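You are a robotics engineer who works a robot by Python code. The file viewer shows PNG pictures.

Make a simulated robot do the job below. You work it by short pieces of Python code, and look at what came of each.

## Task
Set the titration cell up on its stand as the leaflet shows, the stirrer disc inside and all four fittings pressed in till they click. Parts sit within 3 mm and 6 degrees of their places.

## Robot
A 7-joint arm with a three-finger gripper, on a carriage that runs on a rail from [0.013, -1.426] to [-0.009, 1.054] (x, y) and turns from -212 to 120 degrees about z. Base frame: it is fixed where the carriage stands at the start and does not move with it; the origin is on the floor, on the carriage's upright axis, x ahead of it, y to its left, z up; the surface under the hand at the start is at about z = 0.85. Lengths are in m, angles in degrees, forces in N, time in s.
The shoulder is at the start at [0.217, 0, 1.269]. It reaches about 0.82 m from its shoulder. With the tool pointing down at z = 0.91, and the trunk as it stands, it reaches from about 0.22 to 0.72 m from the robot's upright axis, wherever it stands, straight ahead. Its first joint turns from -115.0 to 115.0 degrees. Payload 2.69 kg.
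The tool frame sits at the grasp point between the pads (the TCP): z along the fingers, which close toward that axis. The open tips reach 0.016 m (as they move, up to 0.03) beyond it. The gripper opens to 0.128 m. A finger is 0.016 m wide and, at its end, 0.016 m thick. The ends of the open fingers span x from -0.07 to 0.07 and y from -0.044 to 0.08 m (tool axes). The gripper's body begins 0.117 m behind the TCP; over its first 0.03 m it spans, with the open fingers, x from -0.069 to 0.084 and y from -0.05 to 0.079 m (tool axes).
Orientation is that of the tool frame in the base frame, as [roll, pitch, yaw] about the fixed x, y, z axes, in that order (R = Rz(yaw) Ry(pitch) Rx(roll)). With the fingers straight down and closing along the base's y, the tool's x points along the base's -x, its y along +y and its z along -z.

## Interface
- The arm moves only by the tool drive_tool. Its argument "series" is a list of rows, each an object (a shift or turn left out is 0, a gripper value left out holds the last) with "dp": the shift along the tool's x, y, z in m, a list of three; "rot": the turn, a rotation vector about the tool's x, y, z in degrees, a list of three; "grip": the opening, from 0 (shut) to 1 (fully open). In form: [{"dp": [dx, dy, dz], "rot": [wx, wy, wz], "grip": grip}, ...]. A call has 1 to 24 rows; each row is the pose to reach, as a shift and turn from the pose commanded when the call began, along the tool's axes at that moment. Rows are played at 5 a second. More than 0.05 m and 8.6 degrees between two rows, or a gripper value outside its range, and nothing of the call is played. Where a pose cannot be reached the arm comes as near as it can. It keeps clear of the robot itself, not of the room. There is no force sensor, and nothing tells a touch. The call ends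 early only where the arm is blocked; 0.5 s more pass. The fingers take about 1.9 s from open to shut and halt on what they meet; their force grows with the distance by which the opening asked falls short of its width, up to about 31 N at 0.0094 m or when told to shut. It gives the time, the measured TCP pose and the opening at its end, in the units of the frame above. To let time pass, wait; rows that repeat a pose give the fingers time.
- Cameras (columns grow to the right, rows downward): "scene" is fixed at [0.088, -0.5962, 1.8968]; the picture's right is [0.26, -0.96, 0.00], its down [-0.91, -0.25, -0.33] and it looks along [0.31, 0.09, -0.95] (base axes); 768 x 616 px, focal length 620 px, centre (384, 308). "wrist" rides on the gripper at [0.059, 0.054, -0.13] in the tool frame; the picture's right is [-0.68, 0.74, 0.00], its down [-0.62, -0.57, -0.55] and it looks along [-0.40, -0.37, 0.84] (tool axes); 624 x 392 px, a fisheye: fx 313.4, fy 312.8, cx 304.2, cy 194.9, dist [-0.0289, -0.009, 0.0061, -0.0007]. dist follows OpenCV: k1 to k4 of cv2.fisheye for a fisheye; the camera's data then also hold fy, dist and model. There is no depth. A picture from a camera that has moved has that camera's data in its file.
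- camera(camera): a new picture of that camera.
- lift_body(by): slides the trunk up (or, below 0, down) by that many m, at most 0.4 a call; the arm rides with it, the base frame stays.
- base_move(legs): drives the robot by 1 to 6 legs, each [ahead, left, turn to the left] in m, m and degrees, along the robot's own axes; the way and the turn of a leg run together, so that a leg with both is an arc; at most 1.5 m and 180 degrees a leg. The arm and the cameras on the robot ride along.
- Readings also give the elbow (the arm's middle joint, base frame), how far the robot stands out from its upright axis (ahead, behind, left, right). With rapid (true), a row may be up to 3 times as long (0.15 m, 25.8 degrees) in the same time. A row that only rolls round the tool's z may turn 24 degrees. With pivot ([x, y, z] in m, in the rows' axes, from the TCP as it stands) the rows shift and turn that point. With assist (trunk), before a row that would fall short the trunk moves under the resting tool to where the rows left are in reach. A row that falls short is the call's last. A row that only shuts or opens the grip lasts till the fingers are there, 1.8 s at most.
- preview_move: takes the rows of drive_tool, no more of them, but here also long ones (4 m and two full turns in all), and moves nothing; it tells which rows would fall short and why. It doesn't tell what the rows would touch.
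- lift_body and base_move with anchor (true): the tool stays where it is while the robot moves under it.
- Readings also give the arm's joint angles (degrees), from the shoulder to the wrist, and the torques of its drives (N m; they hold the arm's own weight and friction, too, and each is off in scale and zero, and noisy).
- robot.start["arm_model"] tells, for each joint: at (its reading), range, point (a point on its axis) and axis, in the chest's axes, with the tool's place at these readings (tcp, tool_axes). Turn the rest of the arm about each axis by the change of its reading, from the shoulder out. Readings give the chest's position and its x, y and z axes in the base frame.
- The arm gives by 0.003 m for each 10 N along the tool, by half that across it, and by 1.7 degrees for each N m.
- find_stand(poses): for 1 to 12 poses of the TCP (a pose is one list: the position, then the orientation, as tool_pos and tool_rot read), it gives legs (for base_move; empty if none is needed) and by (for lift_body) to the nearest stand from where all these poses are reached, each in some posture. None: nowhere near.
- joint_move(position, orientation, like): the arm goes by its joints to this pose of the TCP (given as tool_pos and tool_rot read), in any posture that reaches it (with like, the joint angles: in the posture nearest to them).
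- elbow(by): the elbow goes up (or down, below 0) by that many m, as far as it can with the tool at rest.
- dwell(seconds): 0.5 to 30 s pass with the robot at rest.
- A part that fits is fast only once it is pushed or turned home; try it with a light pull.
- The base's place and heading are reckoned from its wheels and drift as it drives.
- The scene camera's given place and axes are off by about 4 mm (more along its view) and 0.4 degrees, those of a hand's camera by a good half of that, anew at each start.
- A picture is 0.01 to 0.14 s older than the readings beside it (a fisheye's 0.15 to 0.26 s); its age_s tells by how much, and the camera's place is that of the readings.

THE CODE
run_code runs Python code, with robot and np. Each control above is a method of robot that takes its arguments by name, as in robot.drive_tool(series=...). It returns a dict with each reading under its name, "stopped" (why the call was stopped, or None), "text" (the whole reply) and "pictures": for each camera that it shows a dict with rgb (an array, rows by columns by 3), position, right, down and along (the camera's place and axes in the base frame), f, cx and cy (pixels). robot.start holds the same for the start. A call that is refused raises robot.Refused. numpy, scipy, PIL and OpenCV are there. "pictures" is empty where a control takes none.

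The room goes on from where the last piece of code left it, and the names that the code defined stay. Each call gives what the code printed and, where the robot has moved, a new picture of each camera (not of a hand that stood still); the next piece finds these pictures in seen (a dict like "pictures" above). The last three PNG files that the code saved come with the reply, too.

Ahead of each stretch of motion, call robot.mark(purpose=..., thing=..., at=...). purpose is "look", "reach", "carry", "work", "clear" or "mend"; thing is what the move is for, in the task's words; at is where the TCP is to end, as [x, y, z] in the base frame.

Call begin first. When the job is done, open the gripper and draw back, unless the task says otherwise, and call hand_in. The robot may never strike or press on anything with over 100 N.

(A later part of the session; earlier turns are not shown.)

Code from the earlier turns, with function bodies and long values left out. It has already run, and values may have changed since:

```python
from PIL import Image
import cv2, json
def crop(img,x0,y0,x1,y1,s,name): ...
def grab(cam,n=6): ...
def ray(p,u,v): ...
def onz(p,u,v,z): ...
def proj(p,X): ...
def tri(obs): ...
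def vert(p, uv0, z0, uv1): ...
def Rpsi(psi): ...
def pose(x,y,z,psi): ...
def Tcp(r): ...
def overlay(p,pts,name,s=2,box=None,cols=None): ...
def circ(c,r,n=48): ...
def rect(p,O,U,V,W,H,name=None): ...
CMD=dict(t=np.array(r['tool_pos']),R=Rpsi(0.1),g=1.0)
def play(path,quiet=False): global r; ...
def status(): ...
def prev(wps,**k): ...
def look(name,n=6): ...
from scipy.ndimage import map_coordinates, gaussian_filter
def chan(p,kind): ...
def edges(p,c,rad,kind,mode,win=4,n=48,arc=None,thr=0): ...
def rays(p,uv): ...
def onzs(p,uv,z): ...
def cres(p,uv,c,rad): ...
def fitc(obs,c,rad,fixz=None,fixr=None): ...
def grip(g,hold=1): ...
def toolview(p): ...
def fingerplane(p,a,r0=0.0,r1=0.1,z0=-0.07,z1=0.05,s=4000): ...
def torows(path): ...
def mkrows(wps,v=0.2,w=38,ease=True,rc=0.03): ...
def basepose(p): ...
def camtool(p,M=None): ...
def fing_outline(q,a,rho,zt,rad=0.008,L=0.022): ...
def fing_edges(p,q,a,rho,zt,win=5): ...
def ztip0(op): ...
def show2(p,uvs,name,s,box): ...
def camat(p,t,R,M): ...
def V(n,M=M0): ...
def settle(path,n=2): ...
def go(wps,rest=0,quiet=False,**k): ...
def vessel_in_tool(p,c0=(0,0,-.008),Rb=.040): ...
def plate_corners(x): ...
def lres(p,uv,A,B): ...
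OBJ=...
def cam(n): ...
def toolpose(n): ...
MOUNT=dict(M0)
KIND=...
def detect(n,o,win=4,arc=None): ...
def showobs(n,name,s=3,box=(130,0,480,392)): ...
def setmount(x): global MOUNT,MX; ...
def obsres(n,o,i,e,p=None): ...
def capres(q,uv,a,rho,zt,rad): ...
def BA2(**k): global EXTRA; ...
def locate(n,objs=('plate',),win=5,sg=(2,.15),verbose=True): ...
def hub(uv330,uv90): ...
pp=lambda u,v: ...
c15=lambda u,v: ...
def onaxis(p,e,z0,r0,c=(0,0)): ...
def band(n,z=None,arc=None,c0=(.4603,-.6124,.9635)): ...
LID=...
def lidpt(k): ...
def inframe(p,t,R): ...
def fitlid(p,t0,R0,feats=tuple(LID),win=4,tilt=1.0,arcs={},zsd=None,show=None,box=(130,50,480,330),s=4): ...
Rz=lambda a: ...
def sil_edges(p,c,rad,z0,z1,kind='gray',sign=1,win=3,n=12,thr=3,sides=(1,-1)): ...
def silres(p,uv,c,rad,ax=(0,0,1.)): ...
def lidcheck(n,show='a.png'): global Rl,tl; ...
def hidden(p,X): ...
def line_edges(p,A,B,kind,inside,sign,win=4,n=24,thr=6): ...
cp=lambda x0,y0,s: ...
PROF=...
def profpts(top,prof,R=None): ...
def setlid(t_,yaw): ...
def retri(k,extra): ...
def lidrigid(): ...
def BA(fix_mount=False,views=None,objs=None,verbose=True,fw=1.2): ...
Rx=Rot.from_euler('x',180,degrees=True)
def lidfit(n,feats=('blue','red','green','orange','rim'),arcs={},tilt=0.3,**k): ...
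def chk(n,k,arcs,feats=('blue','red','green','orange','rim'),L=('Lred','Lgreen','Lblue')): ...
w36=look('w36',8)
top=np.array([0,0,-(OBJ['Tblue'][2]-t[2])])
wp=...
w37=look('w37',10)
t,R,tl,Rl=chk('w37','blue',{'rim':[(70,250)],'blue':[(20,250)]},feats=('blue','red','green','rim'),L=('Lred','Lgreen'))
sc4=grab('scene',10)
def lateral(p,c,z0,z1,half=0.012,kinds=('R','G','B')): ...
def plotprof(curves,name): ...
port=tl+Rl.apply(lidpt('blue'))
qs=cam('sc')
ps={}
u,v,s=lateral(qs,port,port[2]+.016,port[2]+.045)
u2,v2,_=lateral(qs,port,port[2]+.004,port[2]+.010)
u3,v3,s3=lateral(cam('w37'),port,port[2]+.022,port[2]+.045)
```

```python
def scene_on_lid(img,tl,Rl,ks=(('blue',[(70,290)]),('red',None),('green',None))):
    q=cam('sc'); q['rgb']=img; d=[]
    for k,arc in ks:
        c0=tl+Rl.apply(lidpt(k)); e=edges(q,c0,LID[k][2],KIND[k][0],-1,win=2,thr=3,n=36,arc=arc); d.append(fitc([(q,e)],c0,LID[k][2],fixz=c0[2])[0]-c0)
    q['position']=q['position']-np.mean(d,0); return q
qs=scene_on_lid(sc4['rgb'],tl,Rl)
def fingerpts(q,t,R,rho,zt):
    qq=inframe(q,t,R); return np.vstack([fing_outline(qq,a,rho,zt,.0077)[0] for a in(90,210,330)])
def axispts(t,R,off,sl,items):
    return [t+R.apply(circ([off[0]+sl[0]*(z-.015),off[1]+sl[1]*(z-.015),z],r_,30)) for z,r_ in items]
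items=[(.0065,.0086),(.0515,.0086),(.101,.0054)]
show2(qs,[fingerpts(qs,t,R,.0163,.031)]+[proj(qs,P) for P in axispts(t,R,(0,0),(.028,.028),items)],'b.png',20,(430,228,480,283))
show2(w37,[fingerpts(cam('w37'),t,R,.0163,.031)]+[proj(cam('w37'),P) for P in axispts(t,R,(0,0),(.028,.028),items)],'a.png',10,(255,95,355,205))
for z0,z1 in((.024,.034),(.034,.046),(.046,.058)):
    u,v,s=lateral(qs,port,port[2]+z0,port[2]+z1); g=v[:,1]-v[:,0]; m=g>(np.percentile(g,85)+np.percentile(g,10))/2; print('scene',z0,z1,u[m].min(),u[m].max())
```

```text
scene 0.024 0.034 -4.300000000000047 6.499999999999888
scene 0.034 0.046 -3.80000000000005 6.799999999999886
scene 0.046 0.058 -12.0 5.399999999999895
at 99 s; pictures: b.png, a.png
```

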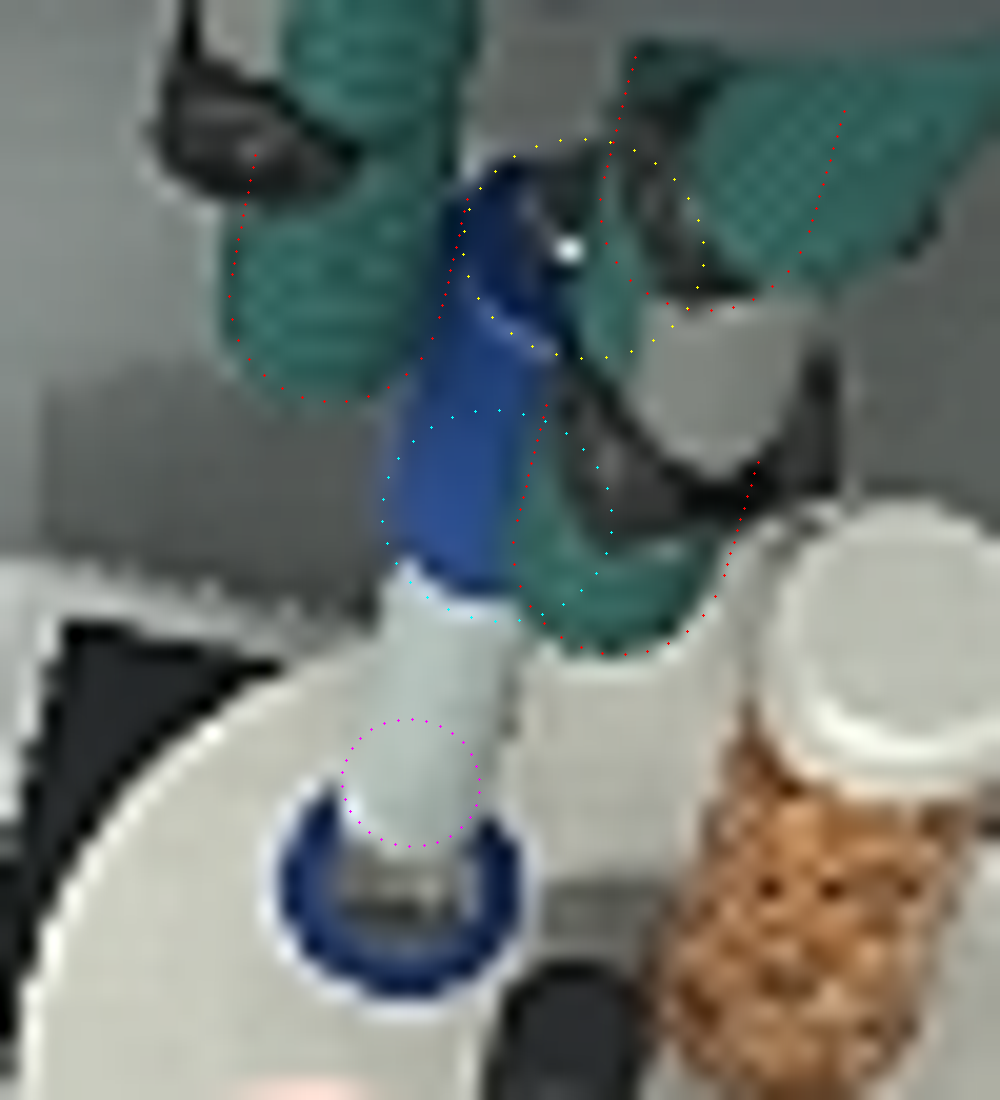

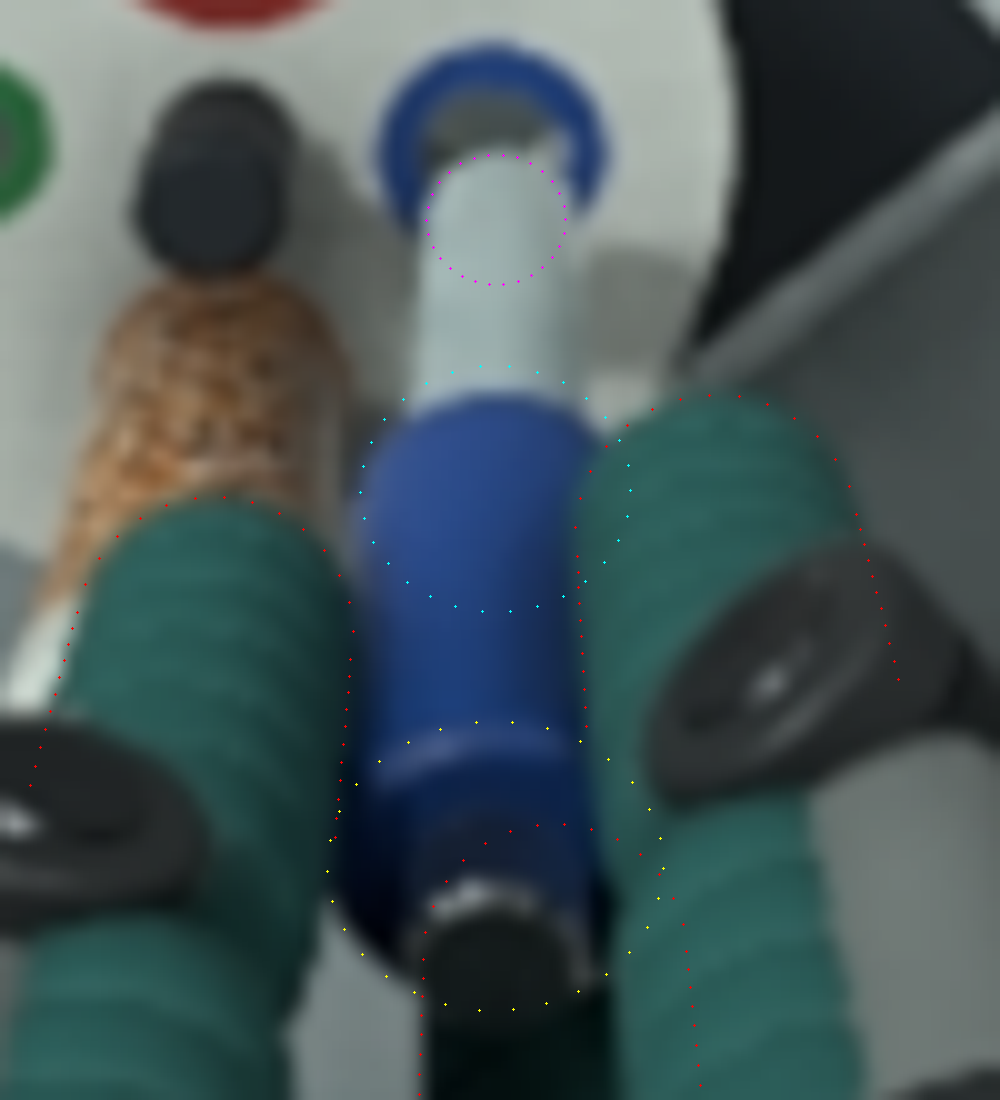

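```python
go([([0.4762,-0.5976,1.096],None,None)],v=0.025,rest=2)
w38=look('w38',10); sc5=grab('scene',14)
t,R,tl,Rl=chk('w38','blue',{'rim':[(100,250)],'blue':[(40,230)]},feats=('blue','red','green','rim'),L=('Lred','Lgreen'))
port=tl+Rl.apply(lidpt('blue'))
qs=scene_on_lid(sc5['rgb'],tl,Rl,ks=(('blue',[(90,270)]),('red',None),('green',None)))
def topview(q,c,half=.016,s=30000,gain=1.0):
    W=int(2*half*s); im=rect(q,np.array(c)+[half,half,0],[0,-2*half,0],[-2*half,0,0],W,W); im=np.clip(im*gain,0,255).astype(np.uint8)
    cv2.line(im,(W//2,0),(W//2,W),(255,0,0),1); cv2.line(im,(0,W//2),(W,W//2),(255,0,0),1); return im
a=topview(qs,port,s=22000); b=topview(cam('w38'),port,s=22000)
for im in(a,b):
    W=im.shape[0]; cv2.circle(im,(W//2,W//2),int(.006*22000),(255,255,0),1); cv2.circle(im,(W//2,W//2),int(.0097*22000),(255,255,0),1)
Image.fromarray(np.hstack([a,b])).save('a.png')
for z0,z1 in((.012,.020),(.020,.030),(.030,.040)):
    u,v,s=lateral(qs,port,port[2]+z0,port[2]+z1); g=v[:,1]-v[:,0]; m=g>(np.percentile(g,85)+np.percentile(g,10))/2; print('scene',z0,z1,u[m].min(),u[m].max())
```

```text
t 100.0 cmd [ 0.4762 -0.5976  1.096 ] meas-cmd mm [1.8 0.8 0.7] rot err [0.1 0.2 0.2] open 0.0172 q [-17.4, 56.6, 26.8, 112.3, -12.6, 47.7, -51.6] tq [-1.08, -0.02, -11.56, -3.76, 0.04, 0.08, -0.03] chest [0.0044, -0.4293, 1.2891]
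w38 tool [ 0.4777 -0.5983  1.0973] -cmd mm [ 1.5 -0.7  1.3] rot-cmd [0.03 0.14 0.16] corr [ 0.92 -0.86  1.41  0.    0.05  0.02] rms 0.23
lid fit [-0.25  0.63  1.88  0.09 -0.02  0.11] {'blue': (14, np.float64(0.09)), 'red': (28, np.float64(0.09)), 'green': (28, np.float64(0.2)), 'rim': (31, np.float64(0.4))}
lid [ 0.4601 -0.6123  0.9826] [ 0.0924 -0.0219  0.1816]
port [ 0.476  -0.5964  0.9827] in tool [0.0014 0.0019 0.1146]
scene 0.012 0.02 -6.000000000000036 7.79999999999988
scene 0.02 0.03 -5.700000000000038 5.499999999999893
scene 0.03 0.04 -5.700000000000038 4.899999999999897
at 100 s; pictures: scene, wrist, a.png
```

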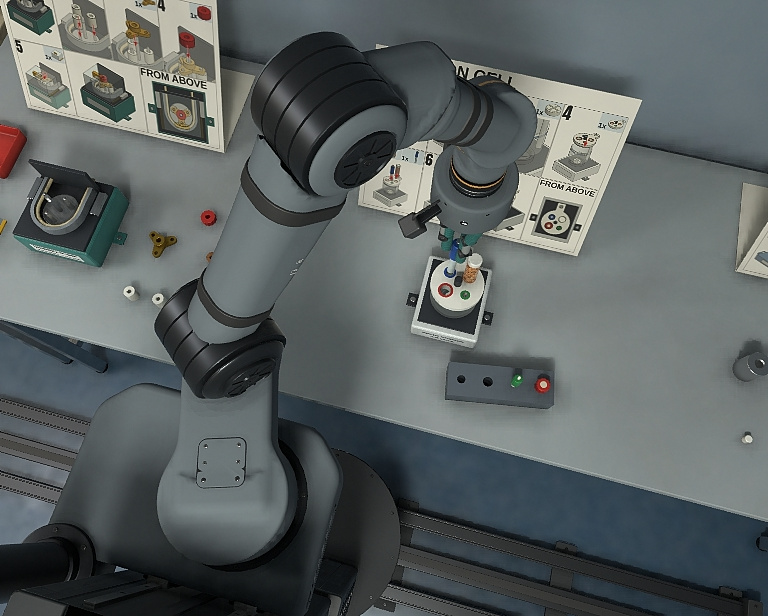

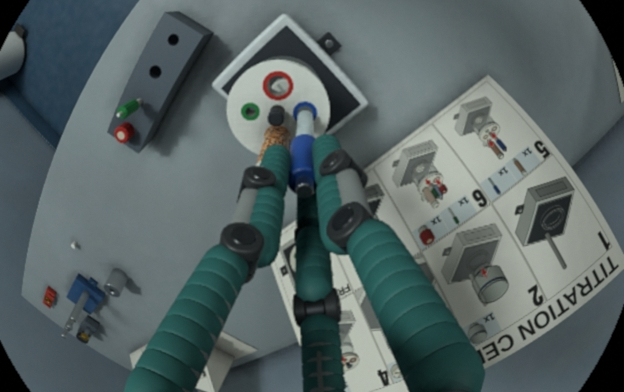

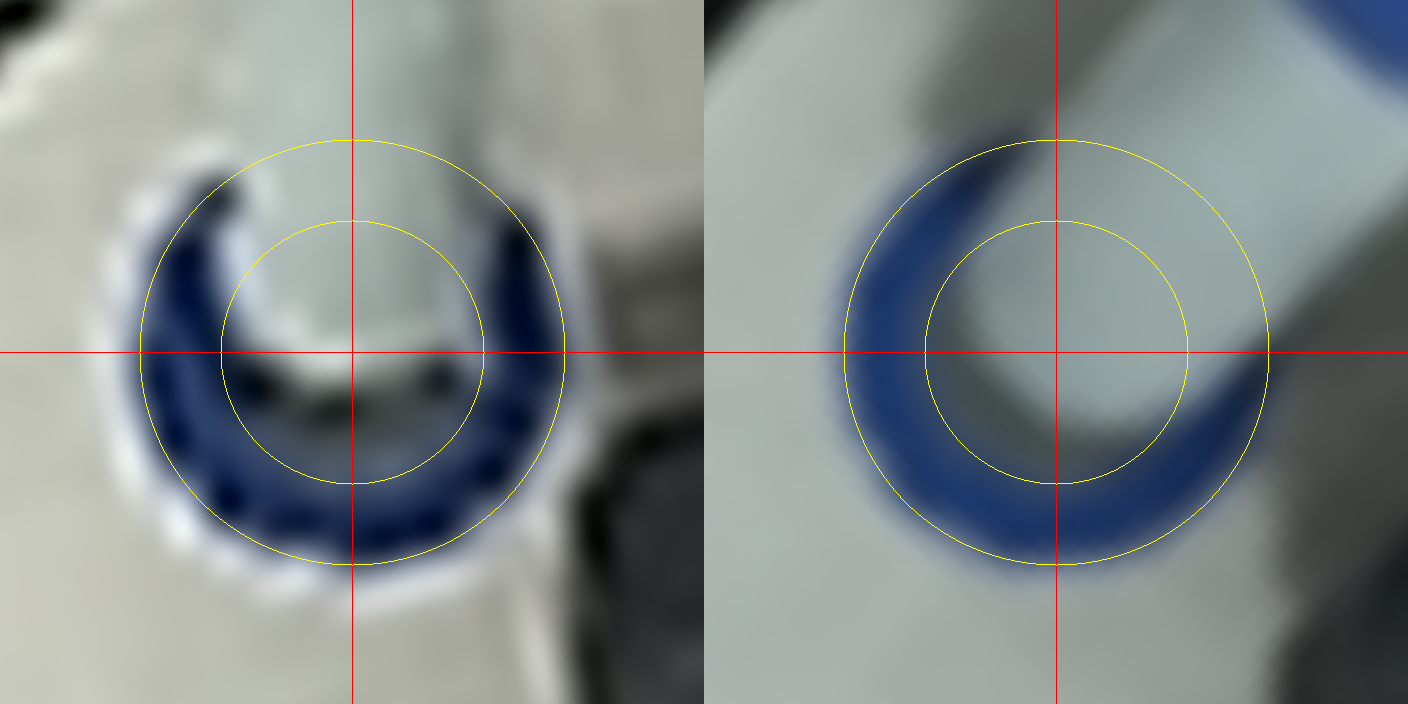

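```python
go([([0.4761,-0.5976,1.0835],None,None)],v=0.018,rest=2)
w39=look('w39',10); sc6=grab('scene',14)
t,R,tl,Rl=chk('w39','blue',{'rim':[(100,250)],'blue':[(40,230)]},feats=('blue','red','green','rim'),L=('Lred','Lgreen'))
port=tl+Rl.apply(lidpt('blue'))
qs=scene_on_lid(sc6['rgb'],tl,Rl,ks=(('blue',[(90,270)]),('red',None),('green',None)))
def twoview(qs,n,port,ri,ro,name='a.png',half=.016):
    s=int(352/half); a=topview(qs,port,half,s); b=topview(cam(n),port,half,s)
    for im in(a,b):
        W=im.shape[0]; cv2.circle(im,(W//2,W//2),int(ri*s),(255,255,0),1); cv2.circle(im,(W//2,W//2),int(ro*s),(255,255,0),1)
    Image.fromarray(np.hstack([a,b])).save(name)
twoview(qs,'w39',port,.006,.0097)
a=np.hstack([w38['rgb'][90:210,265:345],w39['rgb'][90:210,265:345]]); crop(a,0,0,160,120,8,'b.png')
```

```text
t 101.7 cmd [ 0.4761 -0.5976  1.0835] meas-cmd mm [-0.8  0.1 -0.7] rot err [0.1 0.2 0.2] open 0.0172 q [-17.8, 57.2, 28.5, 113.1, -11.7, 44.7, -50.9] tq [-0.69, -0.21, -12.33, -3.59, -0.02, 0.07, -0.02] chest [0.0044, -0.4293, 1.2891]
w39 tool [ 0.4767 -0.5981  1.0842] -cmd mm [ 0.6 -0.5  0.7] rot-cmd [0.01 0.13 0.12] corr [ 0.69 -0.48  0.83  0.    0.03  0.01] rms 0.25
lid fit [-0.22  0.58  1.56  0.04 -0.01  0.16] {'blue': (14, np.float64(0.05)), 'red': (28, np.float64(0.1)), 'green': (28, np.float64(0.21)), 'rim': (31, np.float64(0.3))}
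lid [ 0.4601 -0.6124  0.9823] [ 0.0365 -0.0131  0.2344]
port [ 0.476  -0.5964  0.9823] in tool [0.0005 0.0017 0.1019]
at 102 s; pictures: scene, wrist, a.png, b.png
```

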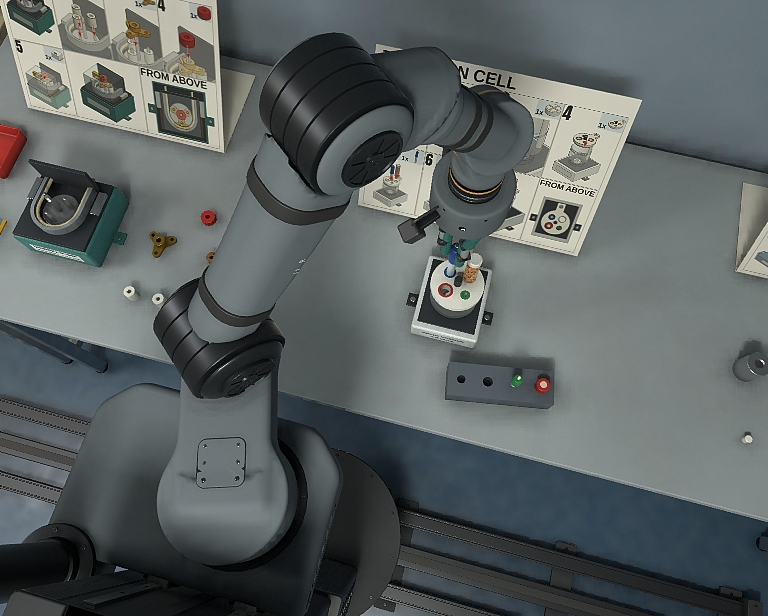

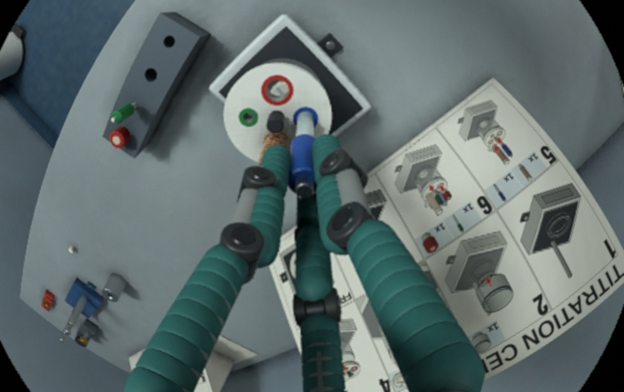

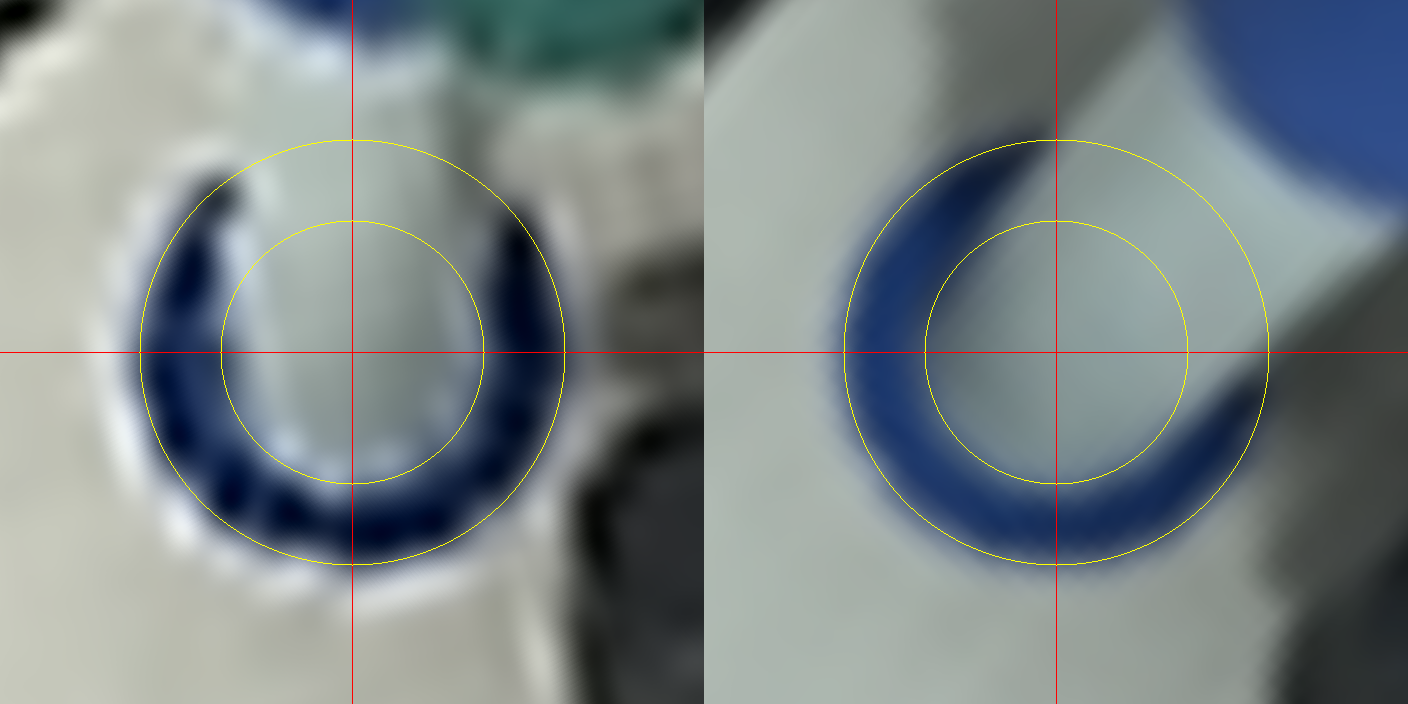

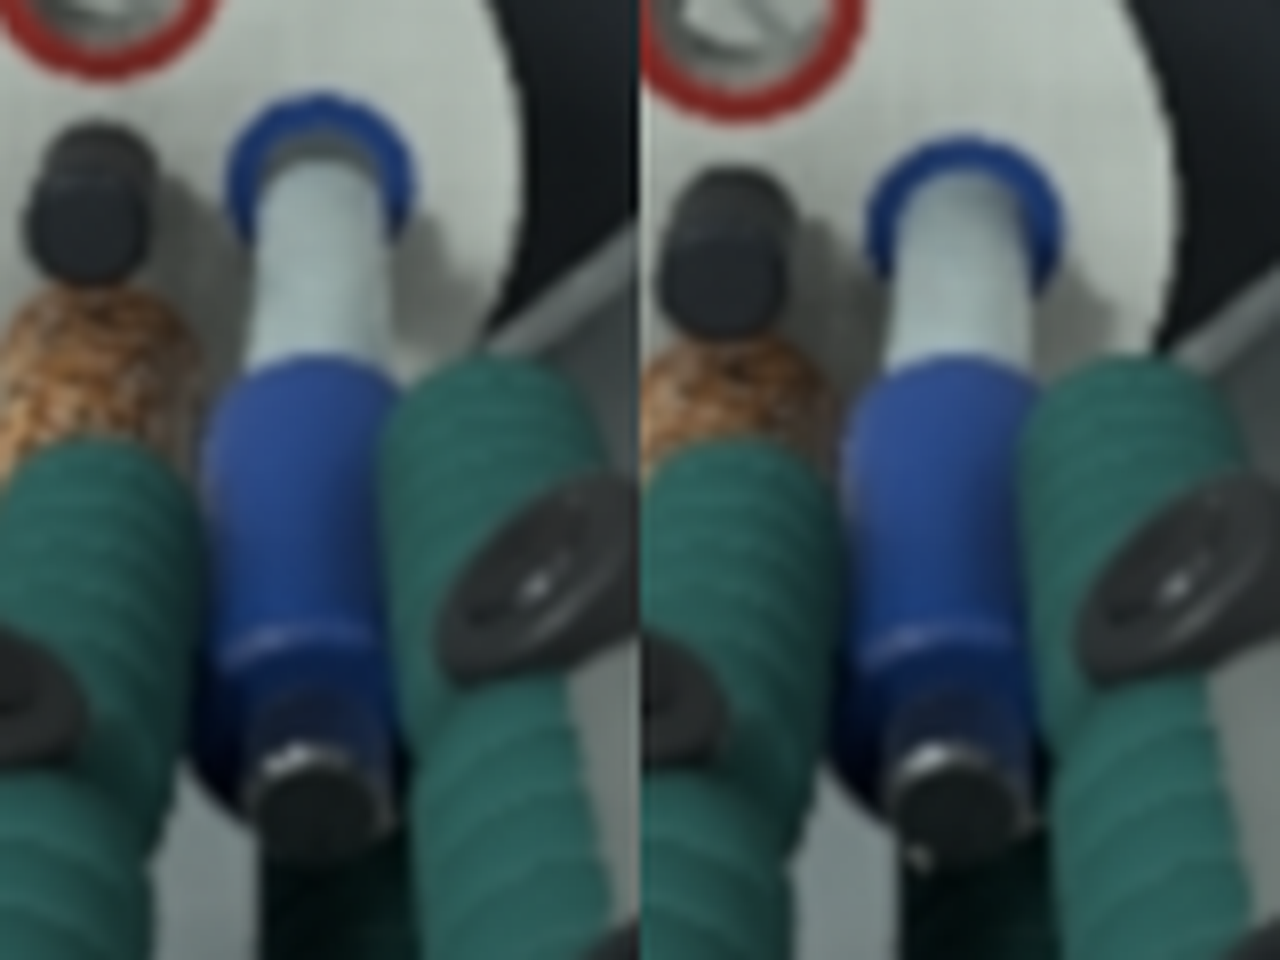

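```python
go([([0.4765,-0.5970,1.072],None,None),([0.4765,-0.5968,1.038],None,None)],v=0.03,rc=0.002,rest=2)
w40=look('w40',8)
t,R,tl,Rl=chk('w40','blue',{'rim':[(100,240)]},feats=('red','green','rim'),L=('Lred','Lgreen'))
crop(w40['rgb'],190,50,380,220,6,'a.png')
```

```text
t 104.4 cmd [ 0.4765 -0.5968  1.038 ] meas-cmd mm [1.2 0.9 0.9] rot err [0.1 0.2 0.2] open 0.0172 q [-19.1, 58.5, 35.5, 114.4, -9.1, 35.0, -48.3] tq [-1.1, -0.13, -12.47, -2.78, 0.12, -0.01, 0.04] chest [0.0044, -0.4293, 1.2891]
w40 tool [ 0.4768 -0.5969  1.0387] -cmd mm [ 0.3 -0.1  0.7] rot-cmd [0.1  0.17 0.14] corr [-0.3  -0.43  0.41  0.08  0.1   0.03] rms 0.22
lid fit [-0.13  0.31  0.48  0.02  0.    0.19] {'red': (28, np.float64(0.08)), 'green': (28, np.float64(0.21)), 'rim': (18, np.float64(0.1))}
lid [ 0.4602 -0.6127  0.9812] [0.0153 0.0029 0.2596]
port [ 0.4761 -0.5967  0.9812] in tool [0.0005 0.0001 0.0575]
at 104 s; pictures: scene, wrist, a.png
```

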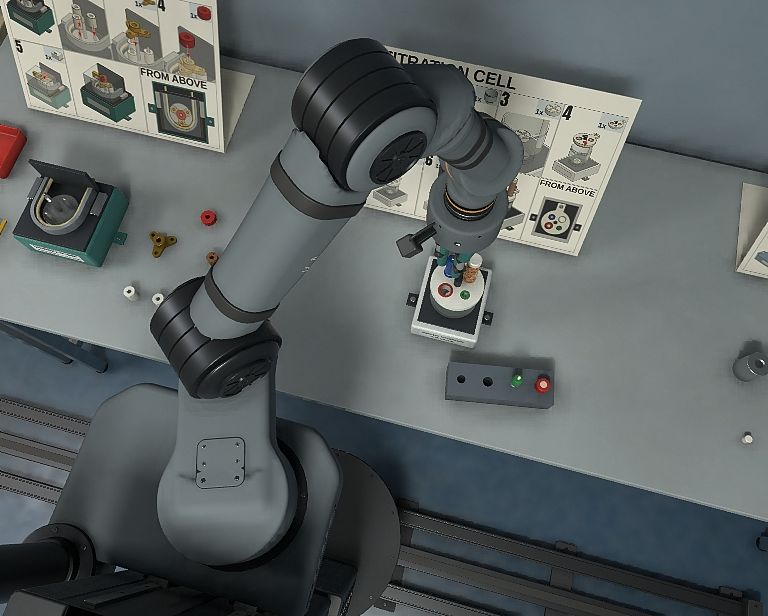

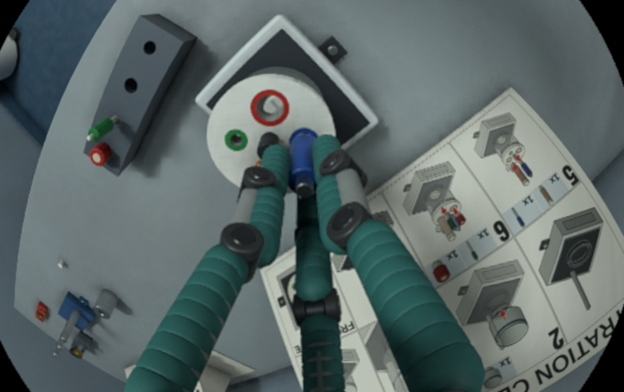

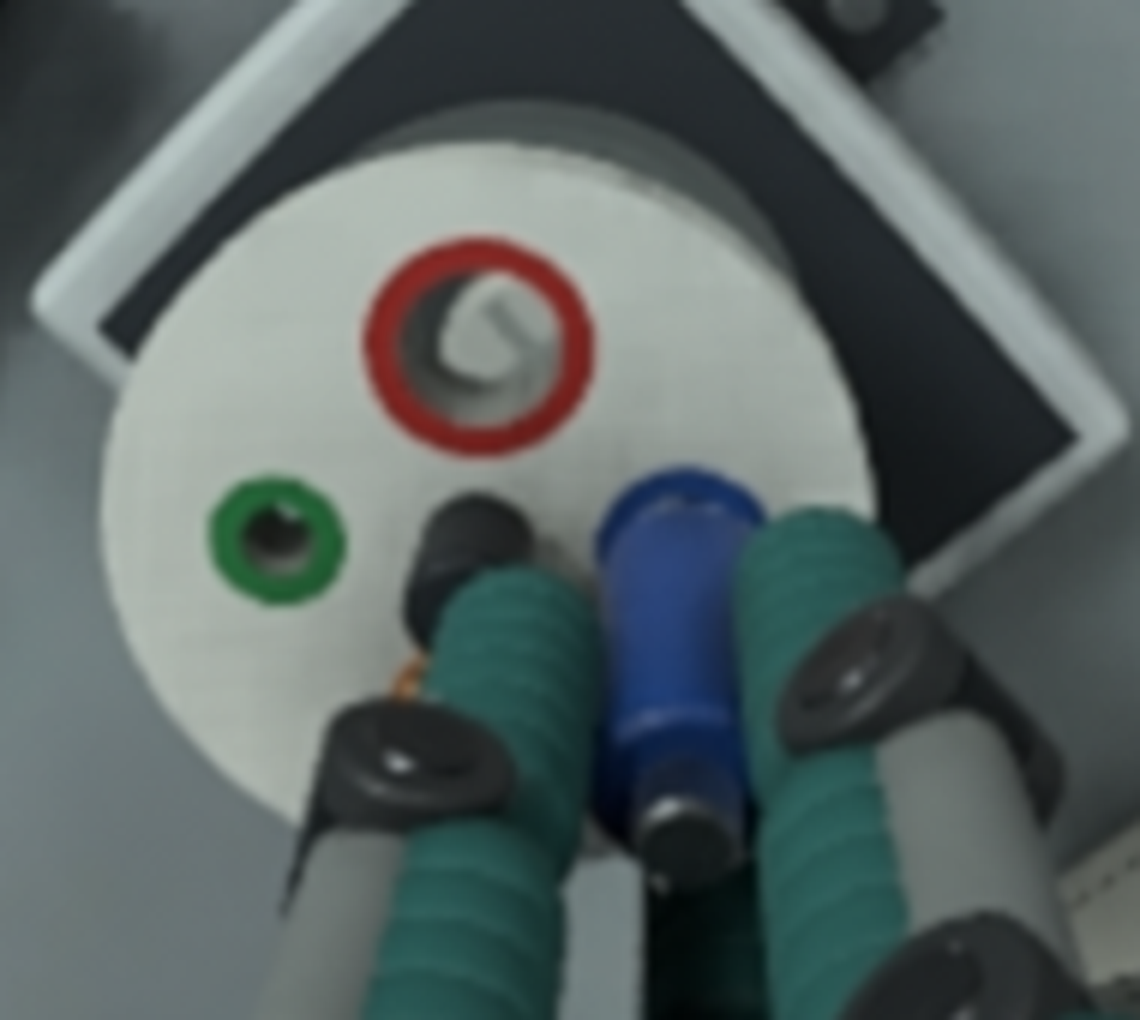

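```python
robot.mark(purpose="work",thing="blue electrode fitting",at=[0.4764,-0.5968,1.030])
go([([0.4764,-0.5968,1.0245],None,None)],v=0.015,rest=2)
w41=look('w41',8)
t,R,tl,Rl=chk('w41','blue',{'rim':[(100,240)]},feats=('red','green','rim'),L=('Lred','Lgreen'))
crop(w41['rgb'],190,50,380,220,6,'a.png')
```

```text
t 106.3 cmd [ 0.4764 -0.5968  1.0245] meas-cmd mm [-1.5  0.8  7. ] rot err [-0.4 -0.1  0.3] open 0.0172 q [-19.3, 58.7, 36.8, 114.3, -8.9, 33.3, -47.6] tq [0.05, 0.08, -6.37, -0.64, -0.03, -0.18, -0.01] chest [0.0021, -0.4305, 1.2882]
w41 tool [ 0.4761 -0.5967  1.0313] -cmd mm [-0.3  0.1  6.8] rot-cmd [-0.32 -0.3   0.15] corr [ 0.27  0.04  2.56 -0.09 -0.26  0.  ] rms 0.27
lid fit [-0.06  0.05  0.01  0.07  0.02  0.05] {'red': (28, np.float64(0.08)), 'green': (28, np.float64(0.2)), 'rim': (19, np.float64(0.11))}
lid [ 0.4603 -0.6129  0.9808] [0.0667 0.0186 0.1231]
port [ 0.4762 -0.597   0.9808] in tool [0.0002 0.     0.0505]
at 106 s; pictures: scene, wrist, a.png
```

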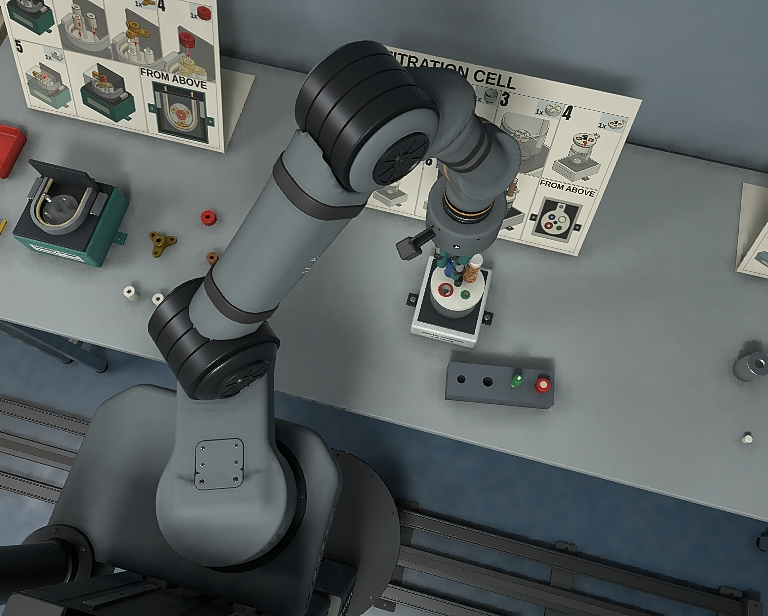

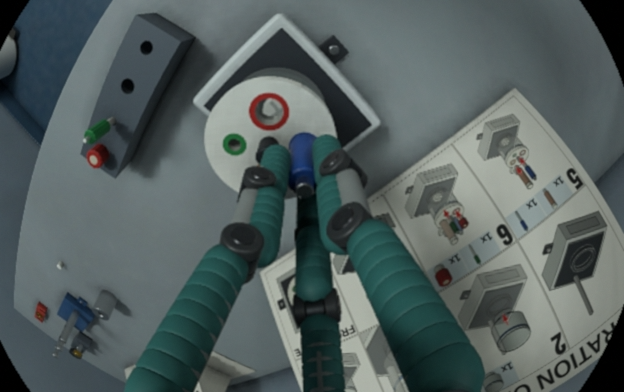

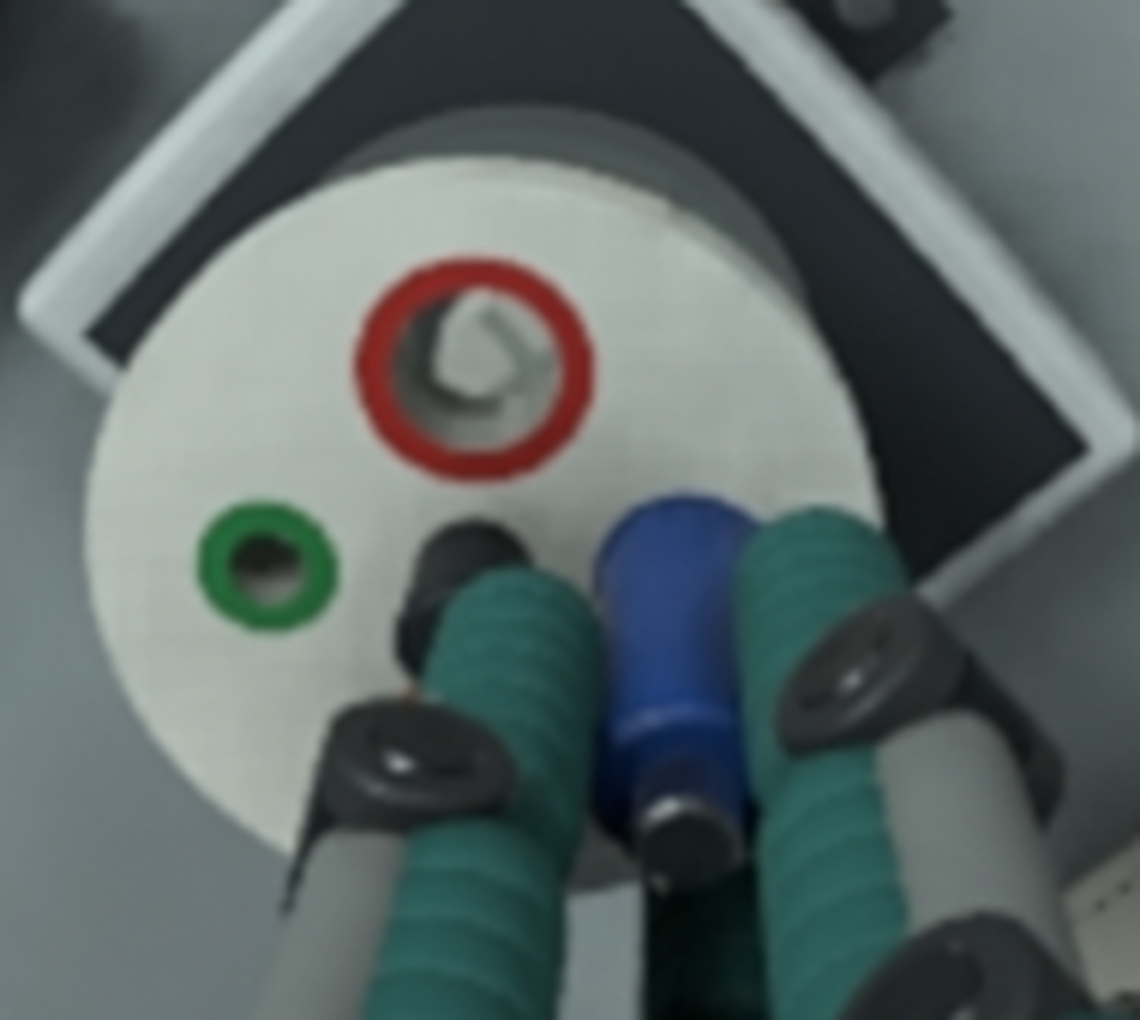

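```python
go([([0.4762,-0.5969,1.0336],None,None)],v=0.015,rest=2)
w42=look('w42',8)
t,R,tl,Rl=chk('w42','blue',{'rim':[(100,240)]},feats=('red','green','rim'),L=())
a=np.hstack([w41['rgb'][30:210,190:380],w42['rgb'][30:210,190:380]]); crop(a,0,0,380,180,4,'a.png')
```

```text
t 108.0 cmd [ 0.4762 -0.5969  1.0336] meas-cmd mm [ 1.2 -0.3 -1.1] rot err [0.1 0.2 0.3] open 0.0172 q [-18.9, 58.5, 36.5, 114.3, -8.6, 34.0, -48.4] tq [0.08, -0.08, -13.38, -3.5, -0.03, -0.14, -0.02] chest [0.0043, -0.4304, 1.2874]
w42 tool [ 0.477  -0.5971  1.0325] -cmd mm [ 0.8 -0.2 -1.1] rot-cmd [0.06 0.12 0.2 ] corr [ 0.24 -0.25 -0.17 -0.01 -0.    0.06] rms 0.15
lid fit [ 0.45 -0.01  1.38  0.52  0.03  0.04] {'red': (28, np.float64(0.1)), 'green': (28, np.float64(0.28)), 'rim': (19, np.float64(0.1))}
lid [ 0.4608 -0.613   0.9821] [0.523  0.03   0.1106]
port [ 0.4767 -0.597   0.9823] in tool [ 0.0002 -0.      0.0503]
at 108 s; pictures: scene, wrist, a.png
```

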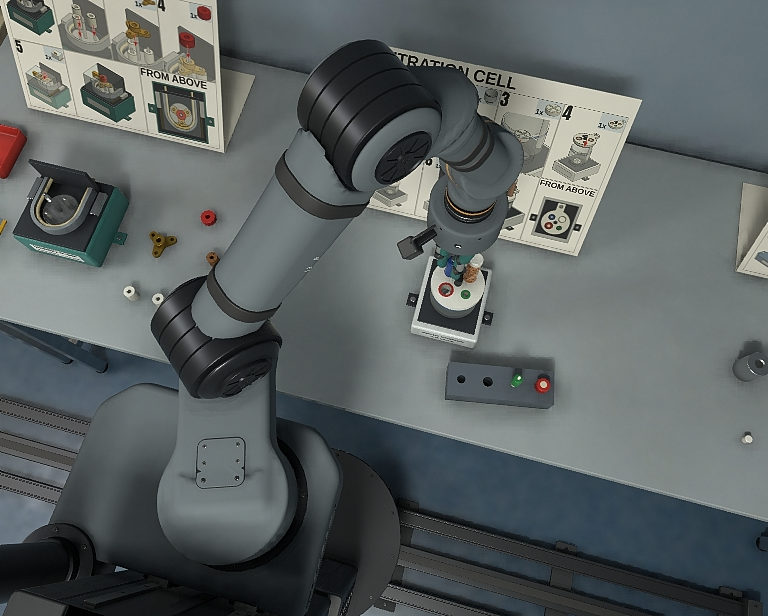

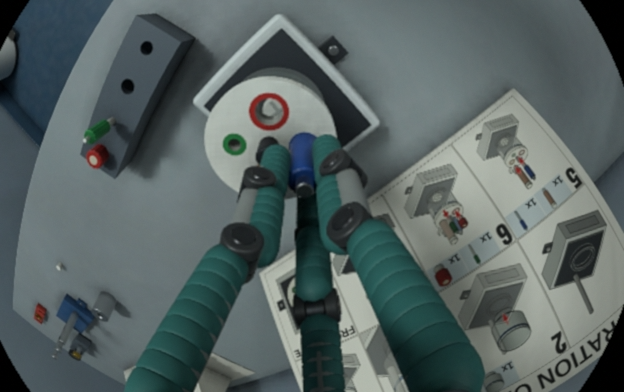

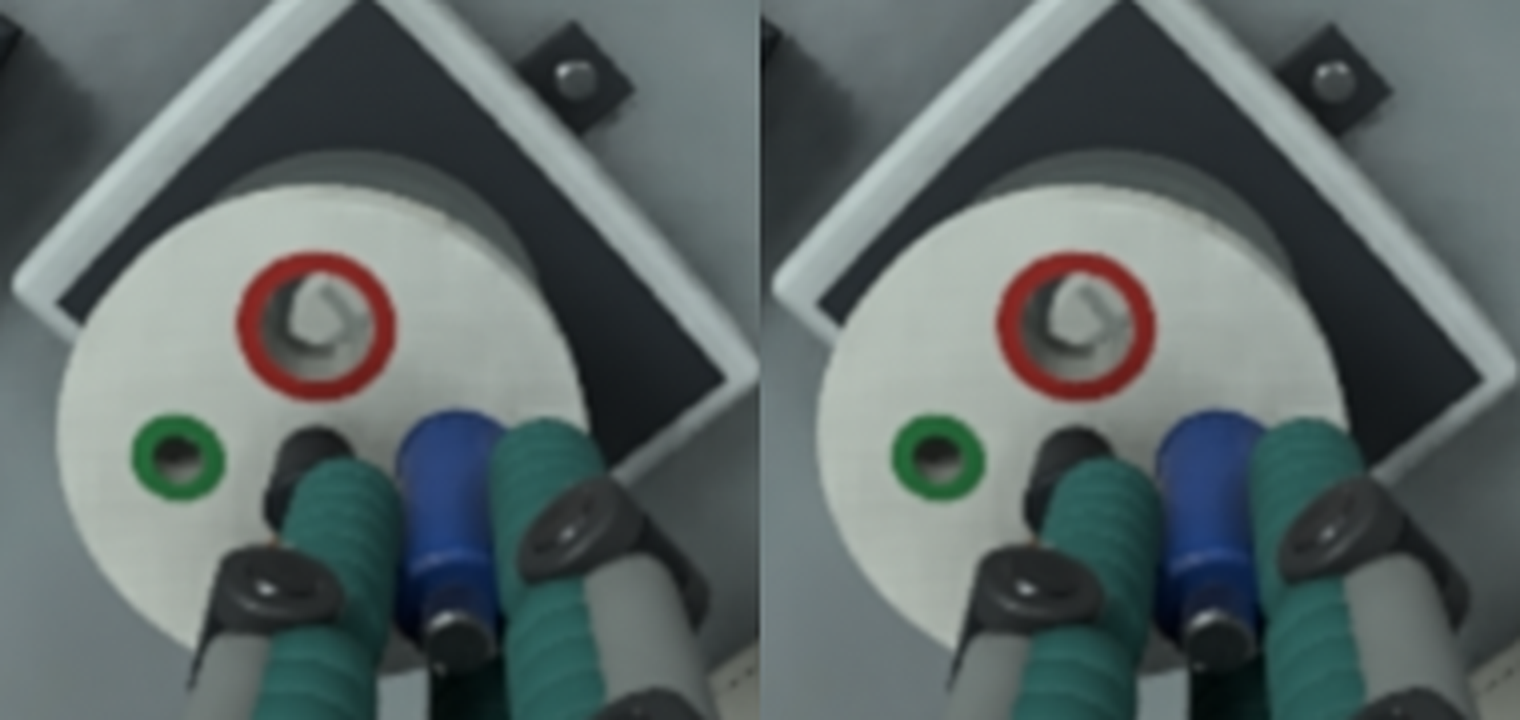

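```python
go([([0.4760,-0.5969,1.0356],None,None)],v=0.015,rest=2)
w43=look('w43',8)
t,R,tl,Rl=chk('w43','blue',{'rim':[(100,240)]},feats=('red','green','rim'),L=())
```

```text
t 108.9 cmd [ 0.476  -0.5969  1.0356] meas-cmd mm [-1.6  0.2 -1. ] rot err [0.1 0.2 0.3] open 0.0172 q [-18.9, 58.5, 36.0, 114.5, -8.7, 34.2, -48.5] tq [-0.5, -0.47, -13.6, -3.53, -0.18, 0.02, 0.01] chest [0.0044, -0.4305, 1.2875]
w43 tool [ 0.4764 -0.5972  1.0347] -cmd mm [ 0.4 -0.3 -0.9] rot-cmd [0.08 0.09 0.21] corr [ 0.8  -0.31  0.   -0.01 -0.01  0.06] rms 0.15
lid fit [ 0.01 -0.39  3.1   0.12  0.03  0.44] {'red': (28, np.float64(0.06)), 'green': (28, np.float64(0.22)), 'rim': (19, np.float64(0.14))}
lid [ 0.4604 -0.6134  0.9838] [0.1161 0.0321 0.5072]
port [ 0.4761 -0.5973  0.9839] in tool [ 0.0002 -0.0001  0.0508]
at 109 s; pictures: scene, wrist
```

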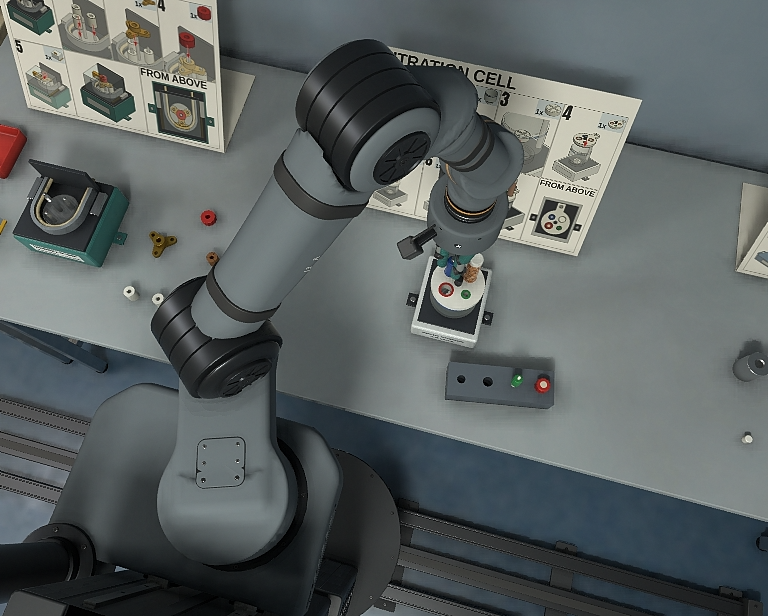

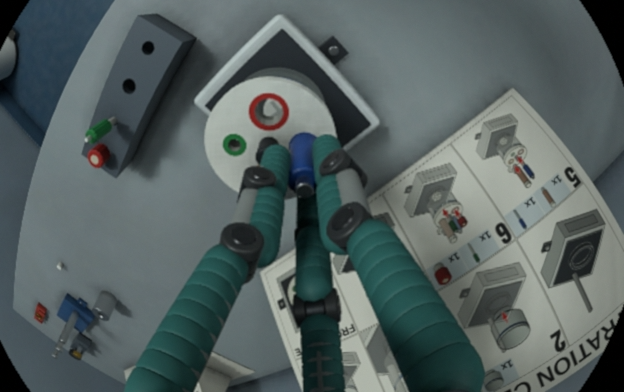

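```python
go([([0.4760,-0.5968,1.0302],None,None)],v=0.015)
robot.mark(purpose="clear",thing="blue electrode fitting",at=[0.476,-0.5968,1.095])
grip(0.19)
w44=look('w44',8)
t,R,tl,Rl=chk('w44','blue',{'rim':[(100,240)]},feats=('red','green','rim'),L=())
PROF['green']=[(0,.0022),(.008,.0022),(.008,.0065),(.037,.0065),(.037,.0035),(.054,.0035)]
PROF['red']=[(0,.0055),(.0,.011),(.018,.011)]
pts=[profpts(OBJ['Tgreen'],PROF['green']),profpts(OBJ['Tred'],PROF['red'])]
overlay(cam('w44'),pts,'a.png',18,(75,105,130,175),cols=[(255,255,0)]*2)
overlay(cam('w21'),pts,'b.png',17,(100,230,165,305),cols=[(255,255,0)]*2)
overlay(cam('w16'),pts,'c.png',18,(60,335,115,392),cols=[(255,255,0)]*2)
```

```text
t 109.9 cmd [ 0.476  -0.5968  1.0302] meas-cmd mm [0.8 0.8 1.3] rot err [-0.1 -0.   0.2] open 0.0172 q [-19.1, 58.6, 36.6, 114.5, -8.9, 33.3, -47.7] tq [-0.49, 0.09, -10.62, -2.34, -0.07, -0.12, 0.0] chest [0.0038, -0.4301, 1.2876]
t 110.6 cmd [ 0.476  -0.5968  1.0302] meas-cmd mm [-0.8 -0.1 -0.5] rot err [-0.2 -0.   0.2] open 0.0246 q [-19.3, 58.8, 36.8, 114.7, -8.8, 32.8, -47.6] tq [-0.64, -0.09, -12.79, -2.4, 0.13, 0.14, -0.04] chest [0.0041, -0.4305, 1.2874]
w44 tool [ 0.4766 -0.5977  1.0294] -cmd mm [ 0.6 -0.9 -0.8] rot-cmd [-0.16  0.    0.2 ] corr [ 1.16 -0.77 -0.5  -0.01 -0.01  0.06] rms 0.16
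lid fit [ 0.14 -0.46  0.27  0.03  0.    0.57] {'red': (28, np.float64(0.05)), 'green': (28, np.float64(0.22)), 'rim': (18, np.float64(0.1))}
lid [ 0.4605 -0.6134  0.981 ] [0.0341 0.0032 0.6374]
port [ 0.4762 -0.5973  0.981 ] in tool [0.0004 0.0005 0.0484]
at 111 s; pictures: scene, wrist, a.png, b.png, c.png
```

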